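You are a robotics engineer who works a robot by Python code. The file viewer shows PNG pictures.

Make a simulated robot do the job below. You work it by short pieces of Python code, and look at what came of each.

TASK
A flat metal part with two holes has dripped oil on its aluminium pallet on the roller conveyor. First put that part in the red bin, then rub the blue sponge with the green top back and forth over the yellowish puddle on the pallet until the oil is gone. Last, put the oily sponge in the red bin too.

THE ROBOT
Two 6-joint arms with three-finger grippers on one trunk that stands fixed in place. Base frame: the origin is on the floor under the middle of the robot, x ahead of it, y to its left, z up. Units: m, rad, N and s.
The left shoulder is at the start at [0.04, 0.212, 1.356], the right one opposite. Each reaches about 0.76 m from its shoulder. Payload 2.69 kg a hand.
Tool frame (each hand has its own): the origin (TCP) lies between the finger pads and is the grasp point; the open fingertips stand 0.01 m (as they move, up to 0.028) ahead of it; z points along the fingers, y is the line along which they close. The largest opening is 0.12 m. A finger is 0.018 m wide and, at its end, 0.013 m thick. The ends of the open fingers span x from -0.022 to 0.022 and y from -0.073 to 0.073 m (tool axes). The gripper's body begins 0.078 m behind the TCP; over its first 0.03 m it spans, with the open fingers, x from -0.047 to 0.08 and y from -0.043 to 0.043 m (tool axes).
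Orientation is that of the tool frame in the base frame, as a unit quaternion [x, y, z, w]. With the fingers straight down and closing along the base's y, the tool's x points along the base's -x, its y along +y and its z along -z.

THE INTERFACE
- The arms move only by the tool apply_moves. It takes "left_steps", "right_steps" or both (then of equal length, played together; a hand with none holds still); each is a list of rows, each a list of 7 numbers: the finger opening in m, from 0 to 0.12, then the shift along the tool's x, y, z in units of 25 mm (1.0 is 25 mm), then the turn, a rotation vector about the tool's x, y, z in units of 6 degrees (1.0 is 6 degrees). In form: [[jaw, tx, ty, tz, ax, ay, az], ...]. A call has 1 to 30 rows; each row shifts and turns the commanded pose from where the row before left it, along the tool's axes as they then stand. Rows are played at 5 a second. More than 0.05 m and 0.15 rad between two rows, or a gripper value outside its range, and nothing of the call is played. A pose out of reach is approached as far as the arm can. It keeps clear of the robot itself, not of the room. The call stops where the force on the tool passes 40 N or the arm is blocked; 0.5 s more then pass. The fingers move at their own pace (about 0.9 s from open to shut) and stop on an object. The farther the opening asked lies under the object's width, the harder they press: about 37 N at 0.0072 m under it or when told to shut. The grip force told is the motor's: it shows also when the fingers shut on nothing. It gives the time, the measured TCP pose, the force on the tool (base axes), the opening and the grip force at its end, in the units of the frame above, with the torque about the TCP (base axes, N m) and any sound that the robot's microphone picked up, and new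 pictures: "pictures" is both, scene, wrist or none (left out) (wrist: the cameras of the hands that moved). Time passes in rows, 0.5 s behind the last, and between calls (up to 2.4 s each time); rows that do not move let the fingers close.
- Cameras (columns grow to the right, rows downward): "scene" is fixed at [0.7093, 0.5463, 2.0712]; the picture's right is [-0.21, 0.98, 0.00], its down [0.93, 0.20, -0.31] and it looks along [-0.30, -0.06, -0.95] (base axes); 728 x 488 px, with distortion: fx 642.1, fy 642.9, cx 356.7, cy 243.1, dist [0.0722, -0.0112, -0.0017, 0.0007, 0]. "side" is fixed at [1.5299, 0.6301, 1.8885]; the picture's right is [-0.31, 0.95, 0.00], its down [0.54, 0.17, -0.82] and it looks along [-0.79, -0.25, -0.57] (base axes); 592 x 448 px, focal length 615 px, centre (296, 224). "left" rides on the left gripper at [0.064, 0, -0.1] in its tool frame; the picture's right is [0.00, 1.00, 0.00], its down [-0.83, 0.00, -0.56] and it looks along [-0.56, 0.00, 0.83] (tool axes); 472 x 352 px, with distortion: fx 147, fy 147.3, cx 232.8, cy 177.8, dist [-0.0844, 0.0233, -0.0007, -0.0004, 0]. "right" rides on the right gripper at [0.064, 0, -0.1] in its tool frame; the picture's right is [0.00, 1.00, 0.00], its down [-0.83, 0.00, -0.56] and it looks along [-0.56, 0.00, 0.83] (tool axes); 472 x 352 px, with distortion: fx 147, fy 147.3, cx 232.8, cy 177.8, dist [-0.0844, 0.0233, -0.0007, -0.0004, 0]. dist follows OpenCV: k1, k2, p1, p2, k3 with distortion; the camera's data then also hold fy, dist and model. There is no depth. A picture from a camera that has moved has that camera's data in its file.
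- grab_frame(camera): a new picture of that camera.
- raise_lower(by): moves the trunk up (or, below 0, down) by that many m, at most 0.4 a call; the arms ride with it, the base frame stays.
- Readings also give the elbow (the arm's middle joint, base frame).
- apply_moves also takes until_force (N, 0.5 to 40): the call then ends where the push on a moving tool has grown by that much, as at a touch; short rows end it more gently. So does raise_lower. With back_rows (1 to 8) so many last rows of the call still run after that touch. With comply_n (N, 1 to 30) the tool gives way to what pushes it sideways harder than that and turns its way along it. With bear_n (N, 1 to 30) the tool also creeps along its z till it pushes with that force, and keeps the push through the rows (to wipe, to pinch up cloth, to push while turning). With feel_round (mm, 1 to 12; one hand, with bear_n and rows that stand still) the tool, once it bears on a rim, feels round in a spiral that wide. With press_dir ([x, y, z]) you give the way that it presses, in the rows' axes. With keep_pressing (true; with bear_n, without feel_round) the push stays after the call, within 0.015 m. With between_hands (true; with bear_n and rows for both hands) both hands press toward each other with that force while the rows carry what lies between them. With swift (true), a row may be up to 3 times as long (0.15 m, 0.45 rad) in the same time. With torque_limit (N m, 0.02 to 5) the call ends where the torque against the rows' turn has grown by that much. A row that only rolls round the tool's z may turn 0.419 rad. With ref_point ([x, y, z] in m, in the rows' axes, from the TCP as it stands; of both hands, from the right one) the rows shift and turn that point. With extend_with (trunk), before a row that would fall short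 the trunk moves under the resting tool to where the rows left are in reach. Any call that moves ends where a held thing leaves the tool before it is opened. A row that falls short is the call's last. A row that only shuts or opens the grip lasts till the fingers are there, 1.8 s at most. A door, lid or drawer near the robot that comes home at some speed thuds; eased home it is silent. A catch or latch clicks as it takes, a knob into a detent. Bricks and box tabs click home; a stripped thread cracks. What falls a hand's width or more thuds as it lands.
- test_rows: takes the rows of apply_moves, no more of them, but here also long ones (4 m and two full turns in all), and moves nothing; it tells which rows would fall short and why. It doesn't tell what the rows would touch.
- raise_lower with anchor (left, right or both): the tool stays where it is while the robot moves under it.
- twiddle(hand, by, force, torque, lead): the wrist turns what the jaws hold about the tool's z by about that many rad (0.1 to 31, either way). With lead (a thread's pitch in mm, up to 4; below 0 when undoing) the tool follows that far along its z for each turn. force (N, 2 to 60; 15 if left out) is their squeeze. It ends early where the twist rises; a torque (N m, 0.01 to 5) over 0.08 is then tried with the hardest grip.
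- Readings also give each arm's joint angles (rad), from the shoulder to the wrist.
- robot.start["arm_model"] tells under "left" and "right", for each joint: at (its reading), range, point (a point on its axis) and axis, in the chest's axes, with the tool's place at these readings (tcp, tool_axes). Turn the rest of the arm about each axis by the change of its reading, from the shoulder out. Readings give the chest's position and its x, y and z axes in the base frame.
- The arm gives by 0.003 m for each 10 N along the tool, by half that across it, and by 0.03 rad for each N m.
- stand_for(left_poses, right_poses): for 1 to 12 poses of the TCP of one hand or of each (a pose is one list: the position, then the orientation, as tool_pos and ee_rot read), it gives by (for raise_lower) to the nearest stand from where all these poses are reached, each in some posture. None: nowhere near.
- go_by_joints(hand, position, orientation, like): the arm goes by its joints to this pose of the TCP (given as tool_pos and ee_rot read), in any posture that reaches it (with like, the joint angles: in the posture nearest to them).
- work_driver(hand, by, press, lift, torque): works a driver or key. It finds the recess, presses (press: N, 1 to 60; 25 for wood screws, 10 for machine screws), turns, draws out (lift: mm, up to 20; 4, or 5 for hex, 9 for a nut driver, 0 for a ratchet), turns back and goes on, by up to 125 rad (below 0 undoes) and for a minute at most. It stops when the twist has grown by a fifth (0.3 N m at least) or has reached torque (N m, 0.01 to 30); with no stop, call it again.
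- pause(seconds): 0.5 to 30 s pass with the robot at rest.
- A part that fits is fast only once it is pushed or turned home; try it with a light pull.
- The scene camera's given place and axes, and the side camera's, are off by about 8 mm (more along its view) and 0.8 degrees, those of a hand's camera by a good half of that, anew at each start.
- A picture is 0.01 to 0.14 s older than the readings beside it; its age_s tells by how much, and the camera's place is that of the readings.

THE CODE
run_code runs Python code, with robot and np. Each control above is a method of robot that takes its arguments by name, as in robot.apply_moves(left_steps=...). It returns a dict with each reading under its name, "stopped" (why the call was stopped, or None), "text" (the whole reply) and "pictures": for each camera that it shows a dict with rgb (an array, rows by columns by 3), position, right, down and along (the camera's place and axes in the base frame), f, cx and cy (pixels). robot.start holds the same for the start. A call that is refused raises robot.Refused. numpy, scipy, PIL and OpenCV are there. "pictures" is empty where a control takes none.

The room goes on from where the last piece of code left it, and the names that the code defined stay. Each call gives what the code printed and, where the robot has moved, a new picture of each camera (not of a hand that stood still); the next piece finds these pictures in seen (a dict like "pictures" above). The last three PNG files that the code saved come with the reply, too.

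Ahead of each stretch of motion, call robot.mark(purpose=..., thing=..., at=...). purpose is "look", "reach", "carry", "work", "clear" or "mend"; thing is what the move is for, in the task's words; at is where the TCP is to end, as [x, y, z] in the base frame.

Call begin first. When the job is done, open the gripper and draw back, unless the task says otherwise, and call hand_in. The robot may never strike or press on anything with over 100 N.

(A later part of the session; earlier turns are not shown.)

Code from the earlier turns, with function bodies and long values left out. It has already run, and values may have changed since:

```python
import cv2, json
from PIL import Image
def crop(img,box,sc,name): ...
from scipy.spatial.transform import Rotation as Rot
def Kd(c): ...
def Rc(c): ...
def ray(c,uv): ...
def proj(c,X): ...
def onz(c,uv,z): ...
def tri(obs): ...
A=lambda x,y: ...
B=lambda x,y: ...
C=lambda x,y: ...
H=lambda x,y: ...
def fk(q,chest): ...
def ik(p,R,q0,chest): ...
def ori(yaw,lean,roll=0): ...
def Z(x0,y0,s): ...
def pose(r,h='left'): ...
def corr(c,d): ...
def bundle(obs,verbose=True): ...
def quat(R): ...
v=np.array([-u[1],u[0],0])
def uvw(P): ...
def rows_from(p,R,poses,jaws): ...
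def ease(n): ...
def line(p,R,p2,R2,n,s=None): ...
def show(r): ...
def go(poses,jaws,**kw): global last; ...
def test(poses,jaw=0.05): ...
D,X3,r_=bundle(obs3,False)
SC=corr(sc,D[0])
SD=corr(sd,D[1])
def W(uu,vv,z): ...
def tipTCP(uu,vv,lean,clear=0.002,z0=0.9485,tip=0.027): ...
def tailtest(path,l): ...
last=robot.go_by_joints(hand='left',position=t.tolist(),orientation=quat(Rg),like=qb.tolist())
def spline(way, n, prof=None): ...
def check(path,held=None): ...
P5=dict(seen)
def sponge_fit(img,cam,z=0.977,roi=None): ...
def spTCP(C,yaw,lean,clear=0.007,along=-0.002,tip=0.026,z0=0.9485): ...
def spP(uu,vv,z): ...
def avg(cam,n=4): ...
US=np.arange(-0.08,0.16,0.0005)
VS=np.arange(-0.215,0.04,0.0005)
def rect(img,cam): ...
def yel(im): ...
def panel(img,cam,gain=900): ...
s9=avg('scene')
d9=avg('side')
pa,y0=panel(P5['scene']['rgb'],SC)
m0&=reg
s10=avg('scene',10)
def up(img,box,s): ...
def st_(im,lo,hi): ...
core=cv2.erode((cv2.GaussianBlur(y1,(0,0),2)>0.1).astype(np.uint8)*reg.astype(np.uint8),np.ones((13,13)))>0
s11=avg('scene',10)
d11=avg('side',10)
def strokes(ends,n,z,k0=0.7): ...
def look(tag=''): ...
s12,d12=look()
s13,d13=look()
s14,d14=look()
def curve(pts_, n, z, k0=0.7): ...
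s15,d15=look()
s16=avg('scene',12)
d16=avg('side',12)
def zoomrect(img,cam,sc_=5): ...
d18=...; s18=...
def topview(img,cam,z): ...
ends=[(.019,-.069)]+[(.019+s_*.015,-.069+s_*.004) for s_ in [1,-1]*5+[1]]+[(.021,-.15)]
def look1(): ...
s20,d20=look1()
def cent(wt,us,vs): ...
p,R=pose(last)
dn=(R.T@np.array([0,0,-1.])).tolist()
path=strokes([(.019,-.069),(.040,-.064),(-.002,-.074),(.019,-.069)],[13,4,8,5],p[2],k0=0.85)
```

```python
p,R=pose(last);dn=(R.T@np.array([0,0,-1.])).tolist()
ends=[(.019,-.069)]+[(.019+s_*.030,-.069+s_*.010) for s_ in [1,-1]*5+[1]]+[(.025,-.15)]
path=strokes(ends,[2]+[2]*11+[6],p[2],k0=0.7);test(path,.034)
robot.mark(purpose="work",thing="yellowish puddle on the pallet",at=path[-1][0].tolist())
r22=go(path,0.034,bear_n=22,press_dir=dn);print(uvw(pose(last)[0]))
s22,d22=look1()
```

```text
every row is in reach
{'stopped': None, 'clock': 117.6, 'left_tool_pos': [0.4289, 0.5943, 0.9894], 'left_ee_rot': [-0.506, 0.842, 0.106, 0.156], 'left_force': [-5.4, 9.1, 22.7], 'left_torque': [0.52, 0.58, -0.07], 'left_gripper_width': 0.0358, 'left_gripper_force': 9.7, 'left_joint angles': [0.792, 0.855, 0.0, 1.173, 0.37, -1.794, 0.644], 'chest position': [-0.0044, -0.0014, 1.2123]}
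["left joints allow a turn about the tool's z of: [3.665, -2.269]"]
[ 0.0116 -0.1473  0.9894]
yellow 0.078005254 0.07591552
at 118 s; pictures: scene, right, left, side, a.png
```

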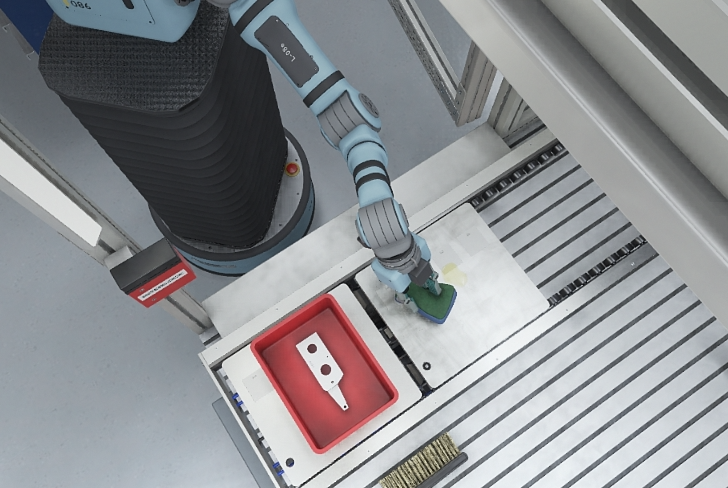

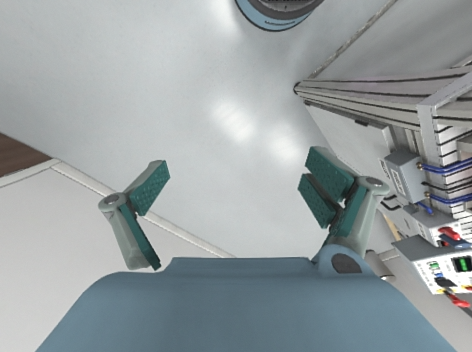

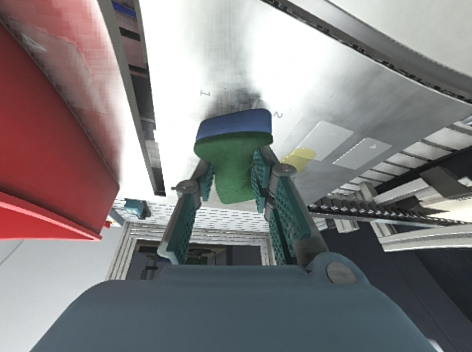

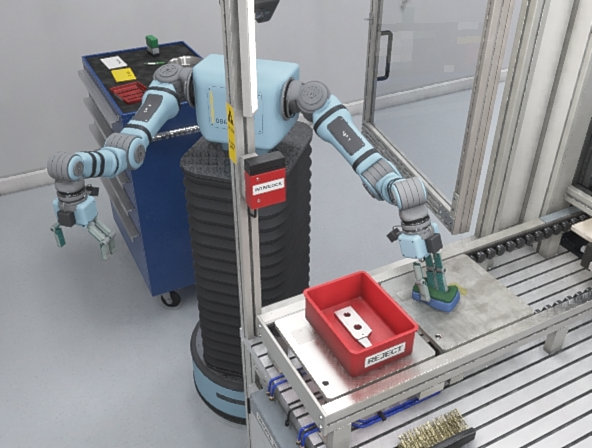

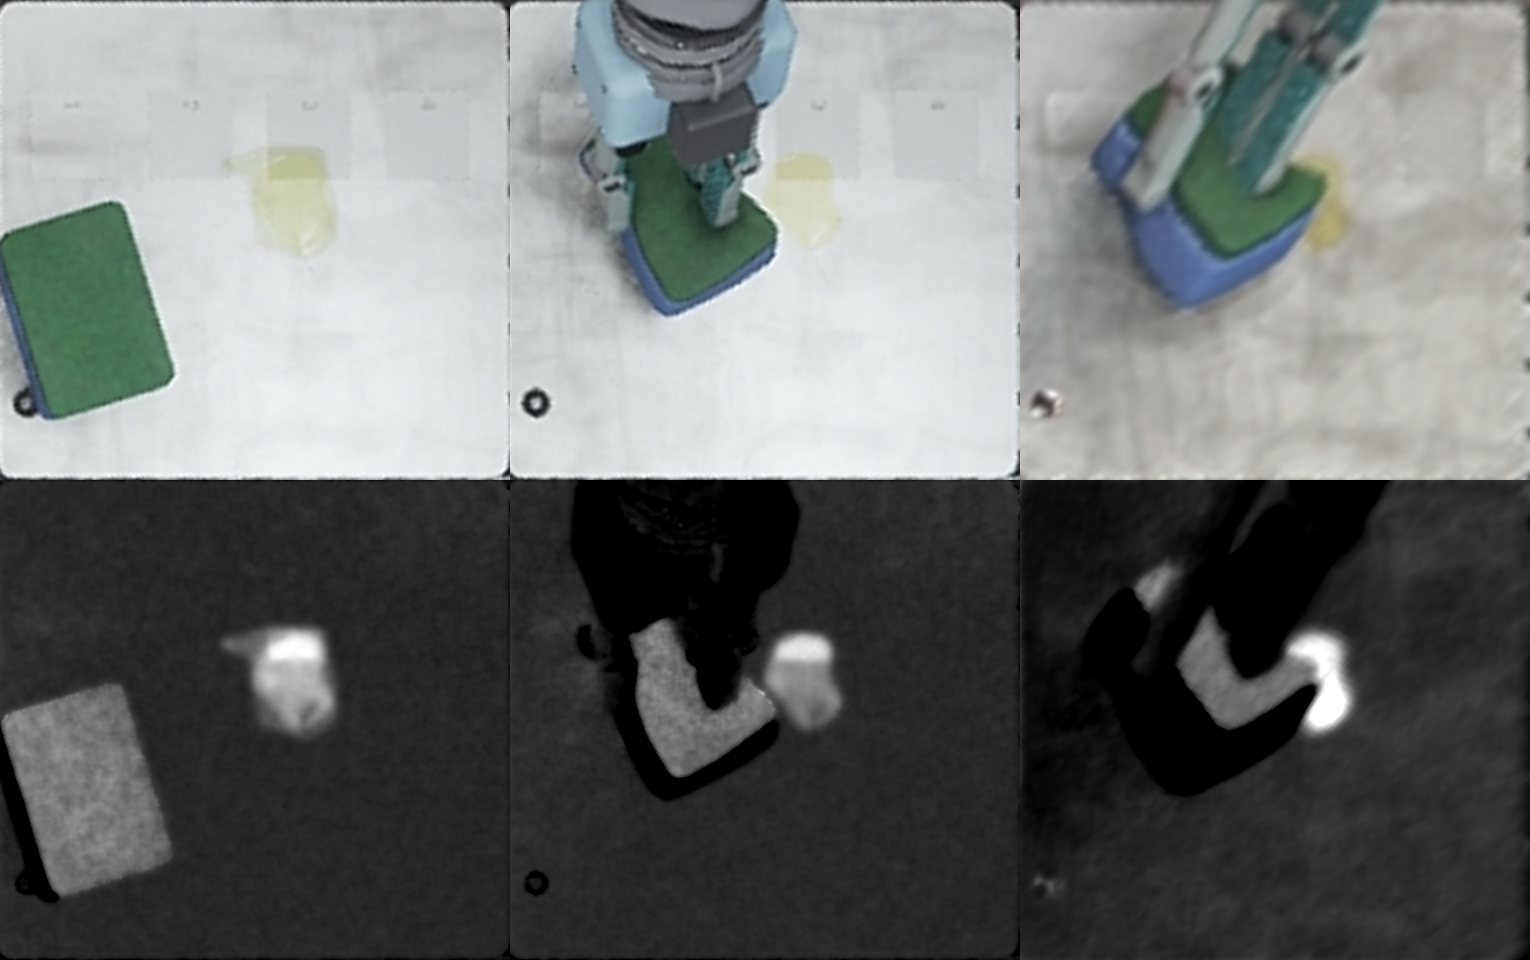

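```python
sets=[[(.021,-.12),(.021,-.028),(.021,-.118),(.021,-.028),(.021,-.118),(.021,-.008)],
[(.02,-.008)]+[(.02,-.103),(.02,-.033)]*3+[(.02,-.103),(.02,-.008)],
[(.02,-.008),(.062,-.062),(-.014,-.072),(.064,-.078),(-.014,-.088),(.064,-.068),(-.01,-.064),(.02,-.01)],
[(.02,-.012),(-.010,-.124),(.006,-.026),(.036,-.126),(.048,-.010)],
[(.048,-.01),(.019,-.112),(.019,-.027),(.016,-.110),(.022,-.027),(.022,-.110),(.022,-.008)],
[(.022,-.008),(-.015,-.113),(.054,-.023),(-.016,-.114),(.054,-.023),(-.016,-.114),(.050,-.012)],
[(.05,-.012),(.022,-.07),(.022,-.178),(.018,-.07),(.042,.014),(.02,-.07),(.022,-.178)],
[(.02,-.045),(.019,-.069)]+[(.019+s_*.012,-.069+s_*.003) for s_ in [1,-1]*5+[1]]+[(.021,-.15),(.019,-.069),(.04,-.064),(-.002,-.074),(.019,-.069)],
[(.019,-.069)]+[(.019+s_*.025,-.065+s_*.008) for s_ in [1,-1]*5+[1]]+[(.025,-.14)]]
gu,gv=np.meshgrid(np.arange(-.03,.0701,.005),np.arange(-.12,-.0199,.005),indexing='ij')
def dose(S_,rad):
    M=np.zeros_like(gu)
    for a_,b_ in zip(S_[:-1],S_[1:]):
        a_,b_=np.array(a_),np.array(b_);L_=np.linalg.norm(b_-a_);n_=max(2,int(L_/.001))
        for t in (np.arange(n_)+.5)/n_:
            q=a_+(b_-a_)*t;M+=(np.hypot(gu-q[0],gv-q[1])<rad)*L_/n_
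    return M
for Rz in (.03,.04):
  zone=np.hypot(gu-.019,gv+.070)<Rz
  for rad in (.012,.016,.02,.025,.03):
    M1=dose(sets[0],rad);Mt=sum(dose(S_,rad) for S_ in sets)
    print(Rz,rad,'set1 median %.3f max %.3f | total min %.3f p5 %.3f p10 %.3f'%(np.median(M1[zone]),M1[zone].max(),Mt[zone].min(),*np.percentile(Mt[zone],[5,10])))
```

```text
0.03 0.012 set1 median 0.025 max 0.120 | total min 0.067 p5 0.103 p10 0.114
0.03 0.016 set1 median 0.099 max 0.160 | total min 0.124 p5 0.247 p10 0.293
0.03 0.02 set1 median 0.155 max 0.200 | total min 0.240 p5 0.436 p10 0.581
0.03 0.025 set1 median 0.209 max 0.249 | total min 0.629 p5 0.895 p10 1.038
0.03 0.03 set1 median 0.261 max 0.300 | total min 1.079 p5 1.747 p10 1.911
0.04 0.012 set1 median 0.000 max 0.120 | total min 0.009 p5 0.032 p10 0.049
0.04 0.016 set1 median 0.000 max 0.160 | total min 0.023 p5 0.069 p10 0.114
0.04 0.02 set1 median 0.119 max 0.200 | total min 0.057 p5 0.150 p10 0.207
0.04 0.025 set1 median 0.164 max 0.249 | total min 0.178 p5 0.302 p10 0.463
0.04 0.03 set1 median 0.216 max 0.300 | total min 0.363 p5 0.619 p10 0.808
at 118 s; pictures: none, as the robot has not moved
```

```python
p,R=pose(last)
R2=ori(68,21)
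t=p+0.006*v+[0,0,0.026]
robot.mark(purpose="mend",thing="blue sponge with the green top",at=t.tolist())
path=[(p+[0,0,.007],R),(p+[0,0,.014],R),(p+0.002*v+[0,0,.021],ori(64.5,21)),(t,R2)]
r23=go(path,[.036,.055,.08,.095]);print(uvw(pose(last)[0]))
w23=avg('left',1)
print(sponge_fit(w23['rgb'].astype(np.uint8),corr(w23,D[2]),0.982,roi=(170,100,310,215)))
crop(w23['rgb'].astype(np.uint8),(150,80,340,230),6,'a.png')
```

```text
{'stopped': None, 'clock': 118.9, 'left_tool_pos': [0.4307, 0.5971, 1.0046], 'left_ee_rot': [-0.553, 0.815, 0.089, 0.148], 'left_force': [-0.3, -0.1, -0.1], 'left_torque': [0.01, 0.0, 0.02], 'left_gripper_width': 0.0946, 'left_gripper_force': 0.0, 'left_joint angles': [0.859, 0.862, 0.0, 1.143, 0.372, -1.841, 0.716], 'chest position': [0.0013, 0.0007, 1.2132]}
["left joints allow a turn about the tool's z of: [3.665, -2.269]"]
[ 0.0148 -0.1466  1.0046]
((435.132568359375, 618.245849609375), (92.13676452636719, 62.04291534423828), 86.05342864990234)
at 119 s; pictures: scene, right, left, side, a.png
```

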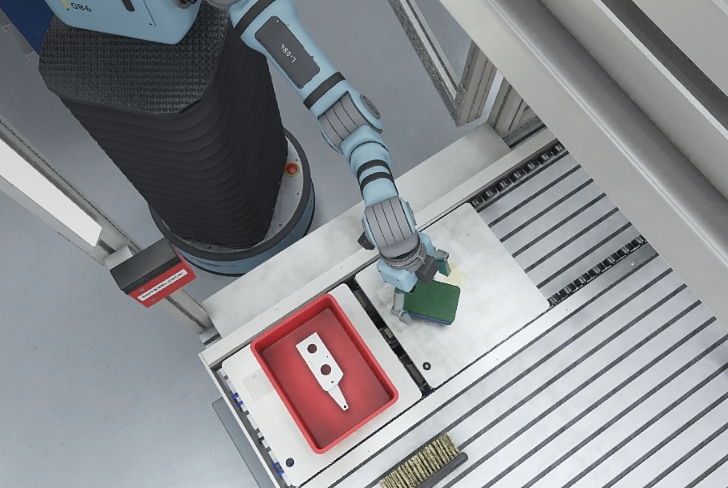

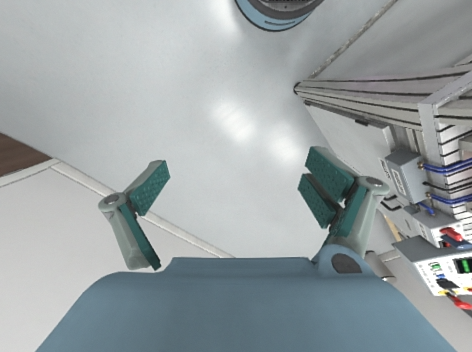

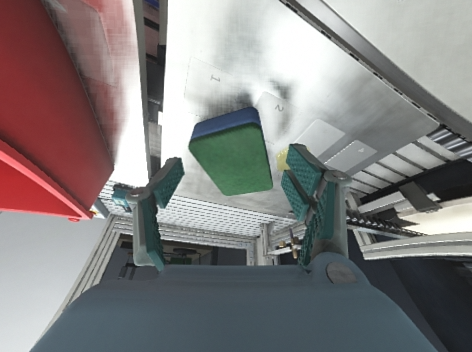

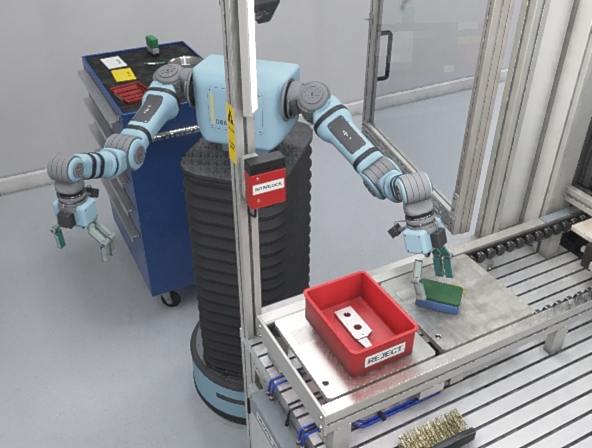

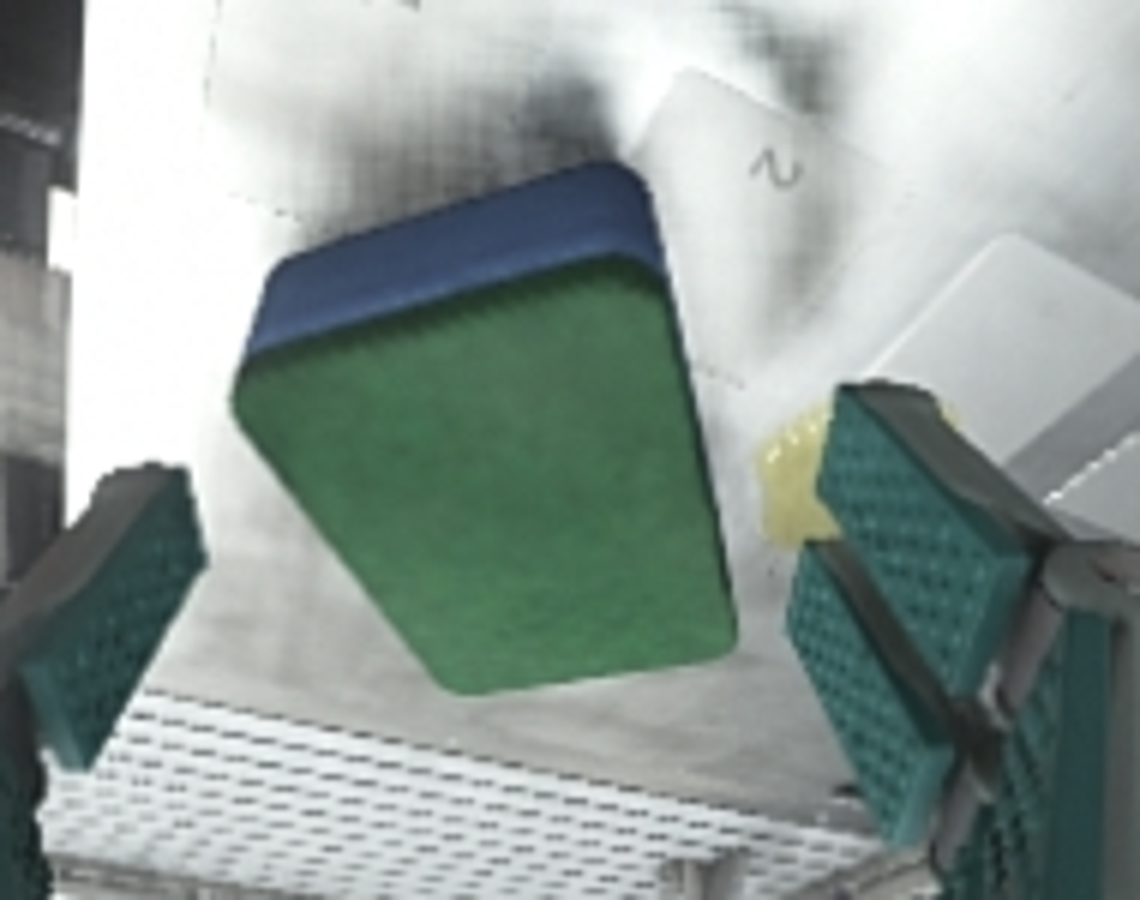

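```python
spC=np.array([0.4351,0.6182,0]);spY=86;Rs=ori(spY,19);Ps=spTCP(spC,spY,19,clear=0.007)
p,R=pose(last)
path=line(p,R,Ps,Rs,4);check(path);test(path,.09)
robot.mark(purpose="reach",thing="oily sponge",at=Ps.tolist())
r=go(path,[.095,.092,.088,.082])
if r['stopped'] is None:
    p,R=pose(last);r24=go([(p,R)],0.046)
    p,R=pose(last);g=uvw(p)
    spT=np.array([R.T@(spC+np.array([0,0,.9455])+Rot.from_euler('z',86,degrees=True).apply([a_*.047,b_*.033,0])-p) for a_ in (-1,1) for b_ in (-1,1)])
    way=[(p,86,19),(W(g[0]+.002,g[1]-.002,1.015),85,19),(W(g[0]+.008,g[1]-0.03,1.07),76,19.5),(W(0.028,-0.25,1.097),59,20),(W(0.018,-0.335,1.088),47,19.5),(W(0.015,-0.351,1.06),45,19),(W(0.015,-0.351,1.018),45,19)]
    path=spline(way,14);check(path,spT);test(path,.046)
```

```text
[ 0.017 -0.146  1.001] step 0.004 0.06 [ 0.88  0.84  1.1   0.32 -1.84  0.76] err 0.0000 elbz 1.11 il 0.267 
[ 0.02  -0.144  0.996] step 0.006 0.09 [ 0.92  0.81  1.03  0.25 -1.83  0.81] err 0.0000 elbz 1.11 il 0.265 
[ 0.023 -0.143  0.991] step 0.006 0.09 [ 0.97  0.78  0.94  0.18 -1.81  0.87] err 0.0000 elbz 1.12 il 0.262 
[ 0.025 -0.142  0.987] step 0.004 0.06 [ 1.    0.76  0.88  0.13 -1.79  0.91] err 0.0000 elbz 1.12 il 0.260 
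every row is in reach
{'stopped': None, 'clock': 120.3, 'left_tool_pos': [0.4341, 0.6078, 0.9847], 'left_ee_rot': [-0.671, 0.723, 0.113, 0.119], 'left_force': [0.2, 0.0, -0.8], 'left_torque': [0.01, 0.01, -0.01], 'left_gripper_width': 0.0818, 'left_gripper_force': 0.2, 'left_joint angles': [1.014, 0.761, 0.0, 0.855, 0.126, -1.778, 0.897], 'chest position': [0.0013, 0.0009, 1.2132]}
["left joints allow a turn about the tool's z of: [3.84, -2.094]"]
{'stopped': None, 'clock': 121.0, 'left_tool_pos': [0.4342, 0.6088, 0.9875], 'left_ee_rot': [-0.671, 0.723, 0.112, 0.12], 'left_force': [-0.9, -0.1, 3.1], 'left_torque': [0.02, 0.01, 0.0], 'left_gripper_width': 0.0477, 'left_gripper_force': 7.5, 'left_joint angles': [1.019, 0.761, 0.0, 0.853, 0.124, -1.78, 0.895], 'chest position': [0.001, 0.0005, 1.2132]}
["left joints allow a turn about the tool's z of: [3.84, -2.094]"]
[ 0.026 -0.141  0.997] step 0.010 0.00 [ 1.03  0.77  0.87  0.12 -1.8   0.89] err 0.0000 elbz 1.13 il 0.260 low 0.955
[ 0.028 -0.143  1.017] step 0.020 0.02 [ 1.09  0.76  0.85  0.08 -1.83  0.85] err 0.0000 elbz 1.14 il 0.258 low 0.975
[ 0.031 -0.152  1.043] step 0.028 0.05 [ 1.18  0.74  0.83  0.03 -1.86  0.77] err 0.0000 elbz 1.16 il 0.252 low 1.001
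[ 0.033 -0.167  1.066] step 0.028 0.08 [ 1.26  0.71  0.81 -0.01 -1.87  0.68] err 0.0000 elbz 1.17 il 0.241 low 1.024
[ 0.034 -0.19   1.082] step 0.028 0.10 [ 1.31  0.67  0.8  -0.04 -1.88  0.6 ] err 0.0000 elbz 1.18 il 0.224 low 1.039
[ 0.032 -0.216  1.092] step 0.028 0.10 [ 1.33  0.62  0.81 -0.04 -1.89  0.53] err 0.0000 elbz 1.18 il 0.206 low 1.049
[ 0.029 -0.243  1.097] step 0.028 0.09 [ 1.35  0.58  0.81 -0.05 -1.89  0.48] err 0.0000 elbz 1.19 il 0.186 low 1.054
[ 0.026 -0.271  1.097] step 0.028 0.08 [ 1.37  0.53  0.78 -0.06 -1.87  0.44] err 0.0000 elbz 1.19 il 0.165 low 1.054
[ 0.023 -0.299  1.095] step 0.028 0.07 [ 1.39  0.48  0.74 -0.07 -1.84  0.42] err 0.0000 elbz 1.19 il 0.144 low 1.052
[ 0.019 -0.326  1.09 ] step 0.028 0.06 [ 1.42  0.43  0.68 -0.08 -1.79  0.4 ] err 0.0000 elbz 1.20 il 0.123 low 1.048
[ 0.016 -0.347  1.075] step 0.027 0.05 [ 1.41  0.39  0.63 -0.07 -1.75  0.39] err 0.0000 elbz 1.20 il 0.107 low 1.032
[ 0.015 -0.351  1.047] step 0.028 0.01 [ 1.34  0.39  0.66 -0.05 -1.71  0.41] err 0.0000 elbz 1.18 il 0.105 low 1.005
[ 0.015 -0.351  1.028] step 0.020 0.00 [ 1.29  0.39  0.68 -0.03 -1.69  0.42] err 0.0000 elbz 1.16 il 0.105 low 0.986
[ 0.015 -0.351  1.018] step 0.010 0.00 [ 1.26  0.39  0.69 -0.02 -1.67  0.42] err 0.0000 elbz 1.16 il 0.105 low 0.976
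every row is in reach
at 121 s; pictures: scene, left, side
```

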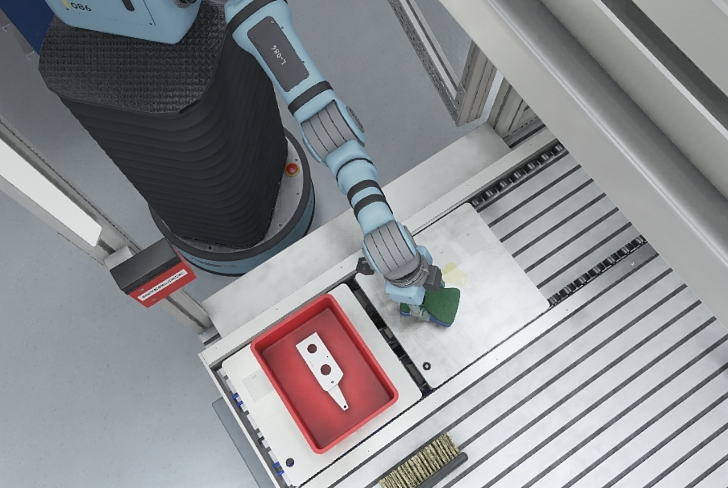

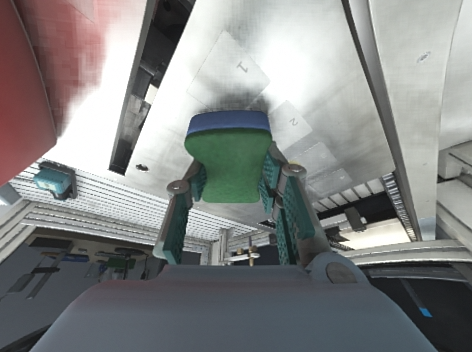

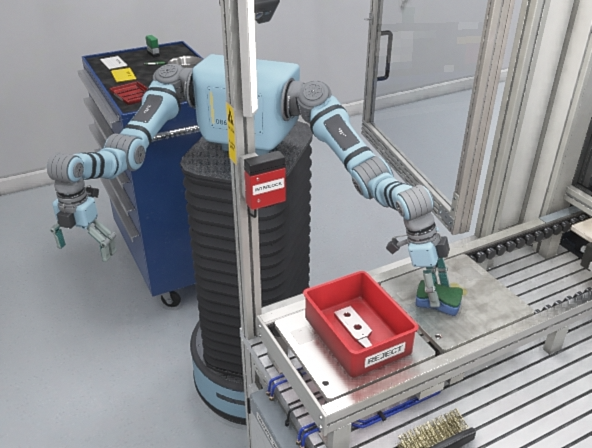

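```python
robot.mark(purpose="carry",thing="oily sponge",at=W(0.015,-0.351,1.005).tolist())
r=go(path,0.046)
if r['stopped'] is None:
    p,R=pose(last)
    r=go(line(p,R,p-[0,0,0.024],R,8,s=np.arange(1,9)/8),0.046,until_force=2.0)
print(uvw(pose(last)[0]))
s25,d25=look1()
```

```text
{'stopped': None, 'clock': 124.3, 'left_tool_pos': [0.5756, 0.451, 1.0153], 'left_ee_rot': [-0.377, 0.911, 0.065, 0.154], 'left_force': [-0.4, -0.8, -0.1], 'left_torque': [0.01, 0.02, 0.01], 'left_gripper_width': 0.0472, 'left_gripper_force': 5.5, 'left_joint angles': [1.264, 0.389, 0.0, 0.689, -0.024, -1.67, 0.424], 'chest position': [0.0015, 0.0007, 1.2132]}
["left joints allow a turn about the tool's z of: [3.316, -2.443]"]
{'stopped': "stopped in row 6 (left hand): the force on the tool changed by as much as was asked; the commanded pose now lies on the row's line, as far along as the tool got", 'clock': 126.0, 'left_tool_pos': [0.5758, 0.4513, 1.0058], 'left_ee_rot': [-0.377, 0.911, 0.065, 0.154], 'left_force': [-0.7, -0.7, 0.6], 'left_torque': [0.0, 0.0, 0.02], 'left_gripper_width': 0.0472, 'left_gripper_force': 6.2, 'left_joint angles': [1.237, 0.389, 0.0, 0.693, -0.016, -1.648, 0.429], 'chest position': [0.0014, 0.0008, 1.2132]}
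["left joints allow a turn about the tool's z of: [3.316, -2.443]", "stopped in row 6 (left hand): the force on the tool changed by as much as was asked; the commanded pose now lies on the row's line, as far along as the tool got"]
[ 0.0144 -0.3523  1.0058]
yellow 0.07340551 0.18836328
at 126 s; pictures: scene, left, side, a.png
```

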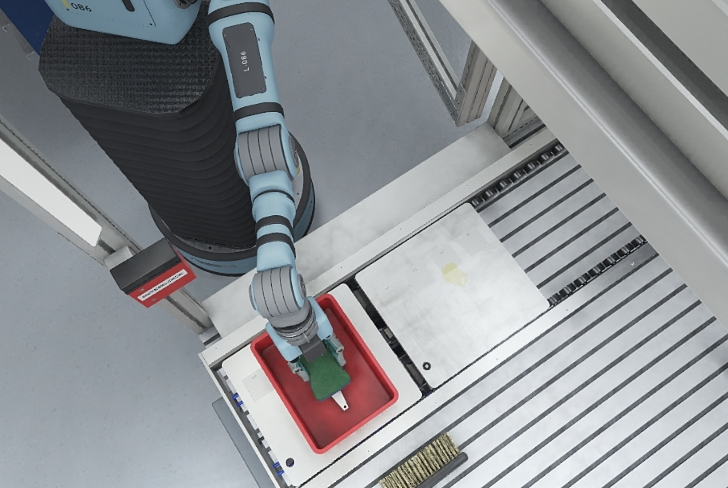

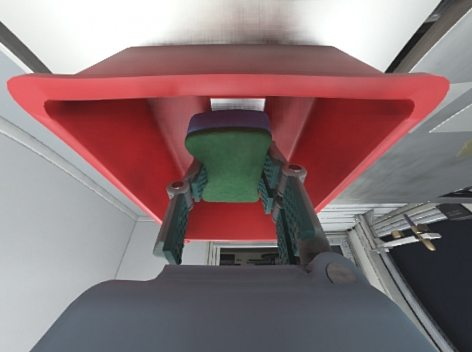

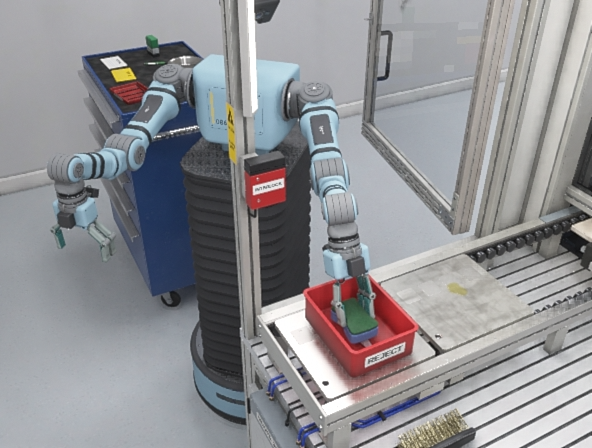

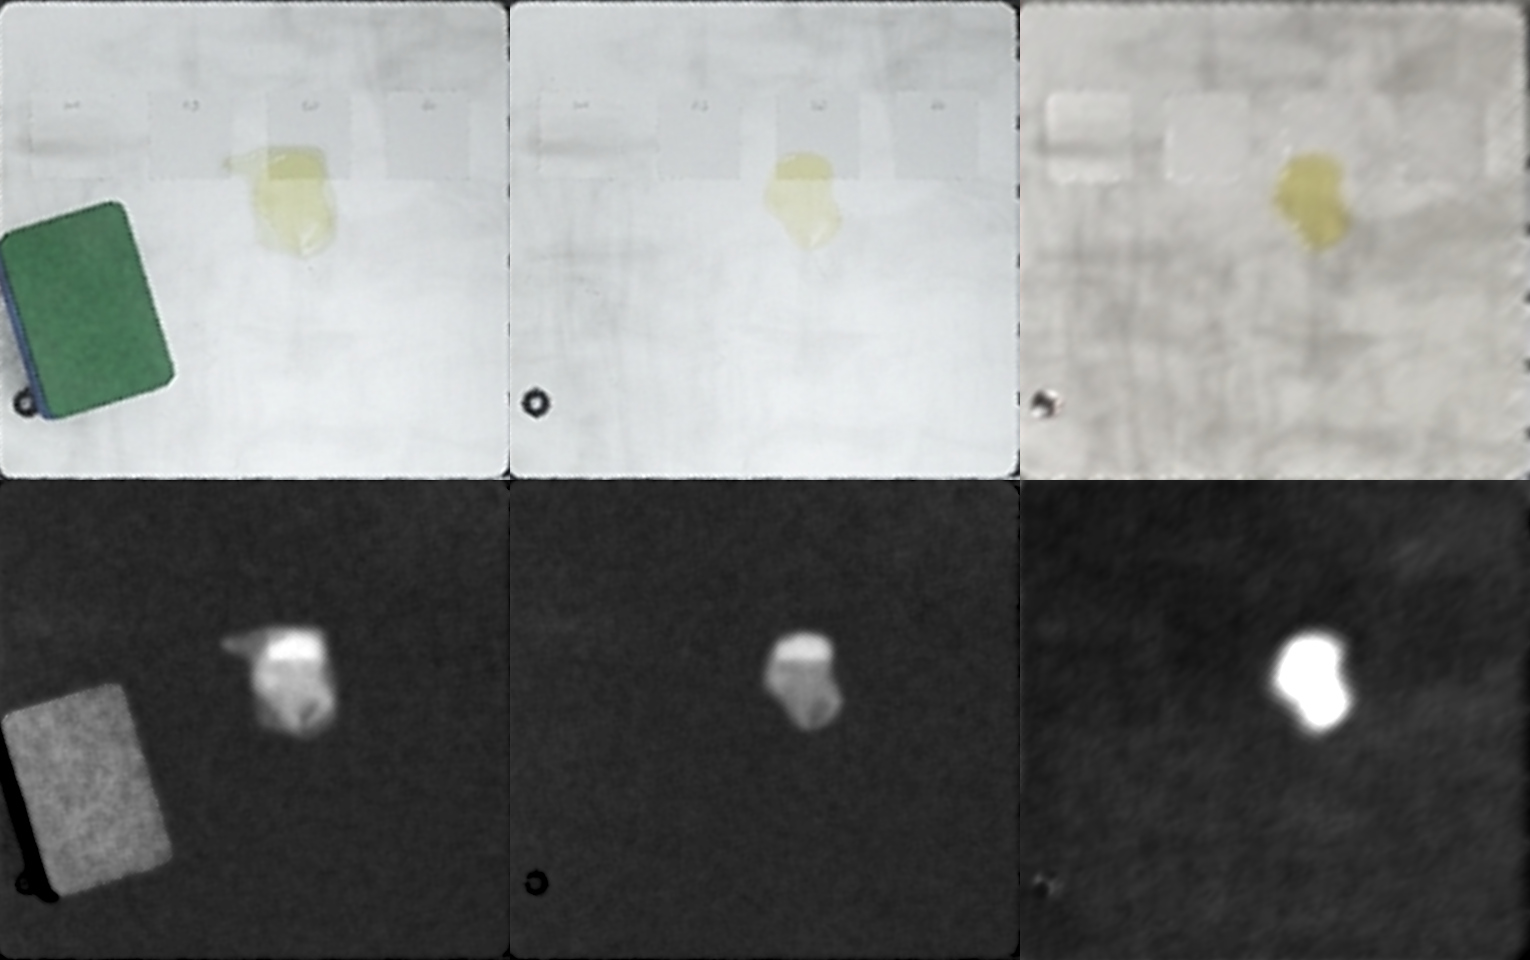

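```python
p,R=pose(last);g=uvw(p)
end=W(0.004,-0.325,1.125)
path=spline([(p,45,19),(W(g[0],g[1],1.045),45,19.5),(W(g[0]-.004,g[1]+.008,1.095),45,22),(end,45,25)],6);check(path);test(path,.076)
robot.mark(purpose="clear",thing="oily sponge",at=end.tolist())
r=go([(p,R)]+path,[.076,.076,.076,.076,.076,.09,.10])
sF=avg('scene',3);dF=avg('side',3)
crop(dF['rgb'].astype(np.uint8),(280,220,560,410),4,'b.png')
```

```text
[ 0.014 -0.352  1.017] step 0.011 0.00 [ 1.26  0.39  0.7  -0.02 -1.68  0.43] err 0.0000 elbz 1.16 il 0.103 
[ 0.014 -0.352  1.038] step 0.022 0.01 [ 1.3   0.39  0.7  -0.04 -1.71  0.41] err 0.0000 elbz 1.17 il 0.103 
[ 0.013 -0.35   1.069] step 0.031 0.02 [ 1.34  0.39  0.74 -0.06 -1.77  0.4 ] err 0.0000 elbz 1.18 il 0.103 
[ 0.01  -0.343  1.099] step 0.031 0.03 [ 1.35  0.4   0.85 -0.07 -1.86  0.38] err 0.0000 elbz 1.18 il 0.105 
[ 0.006 -0.332  1.117] step 0.022 0.03 [ 1.33  0.42  0.96 -0.07 -1.92  0.36] err 0.0000 elbz 1.18 il 0.111 
[ 0.004 -0.325  1.125] step 0.011 0.02 [ 1.32  0.43  1.02 -0.06 -1.96  0.35] err 0.0000 elbz 1.17 il 0.115 
every row is in reach
{'stopped': None, 'clock': 128.2, 'left_tool_pos': [0.5483, 0.4629, 1.1238], 'left_ee_rot': [-0.375, 0.901, 0.082, 0.2], 'left_force': [-0.6, -0.4, 0.0], 'left_torque': [0.03, 0.01, -0.02], 'left_gripper_width': 0.1002, 'left_gripper_force': 0.0, 'left_joint angles': [1.325, 0.435, 0.0, 1.014, -0.058, -1.951, 0.354], 'chest position': [0.0015, 0.0008, 1.2132]}
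["left joints allow a turn about the tool's z of: [3.316, -2.618]"]
at 128 s; pictures: scene, left, side, b.png
```

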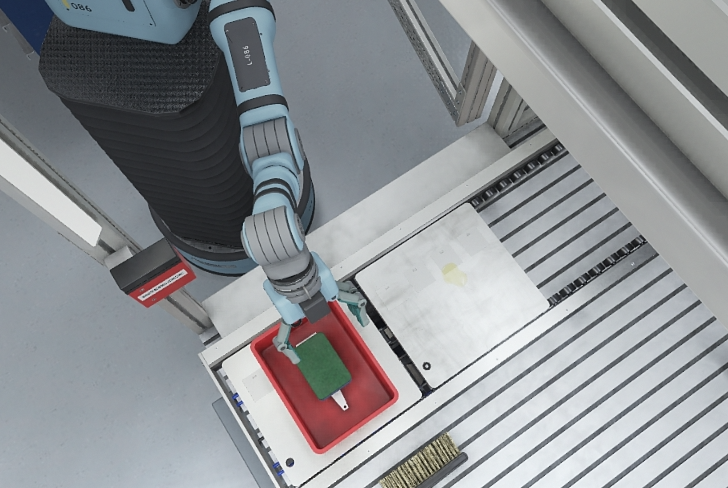

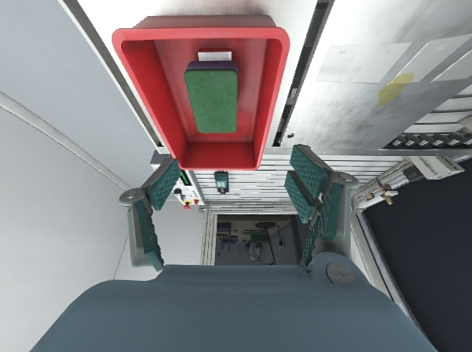

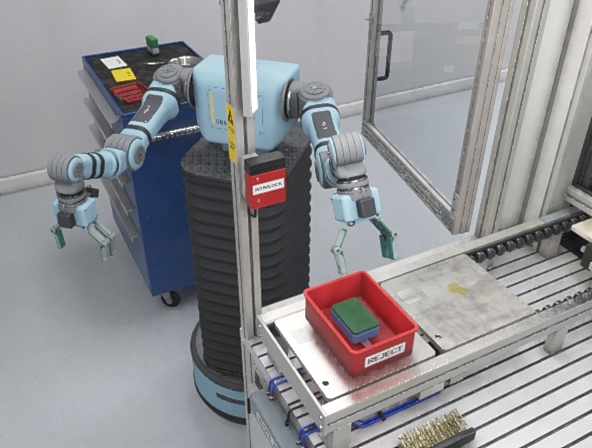

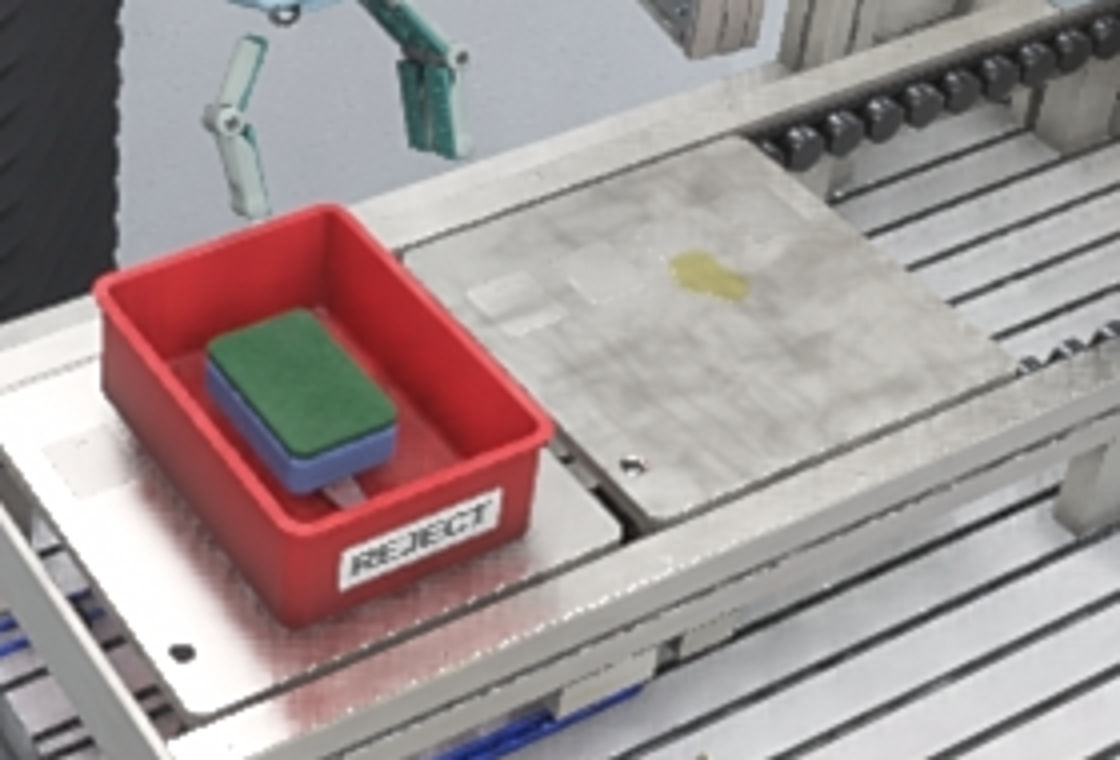

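Request:
hand_in()

```text
Handed in.
```

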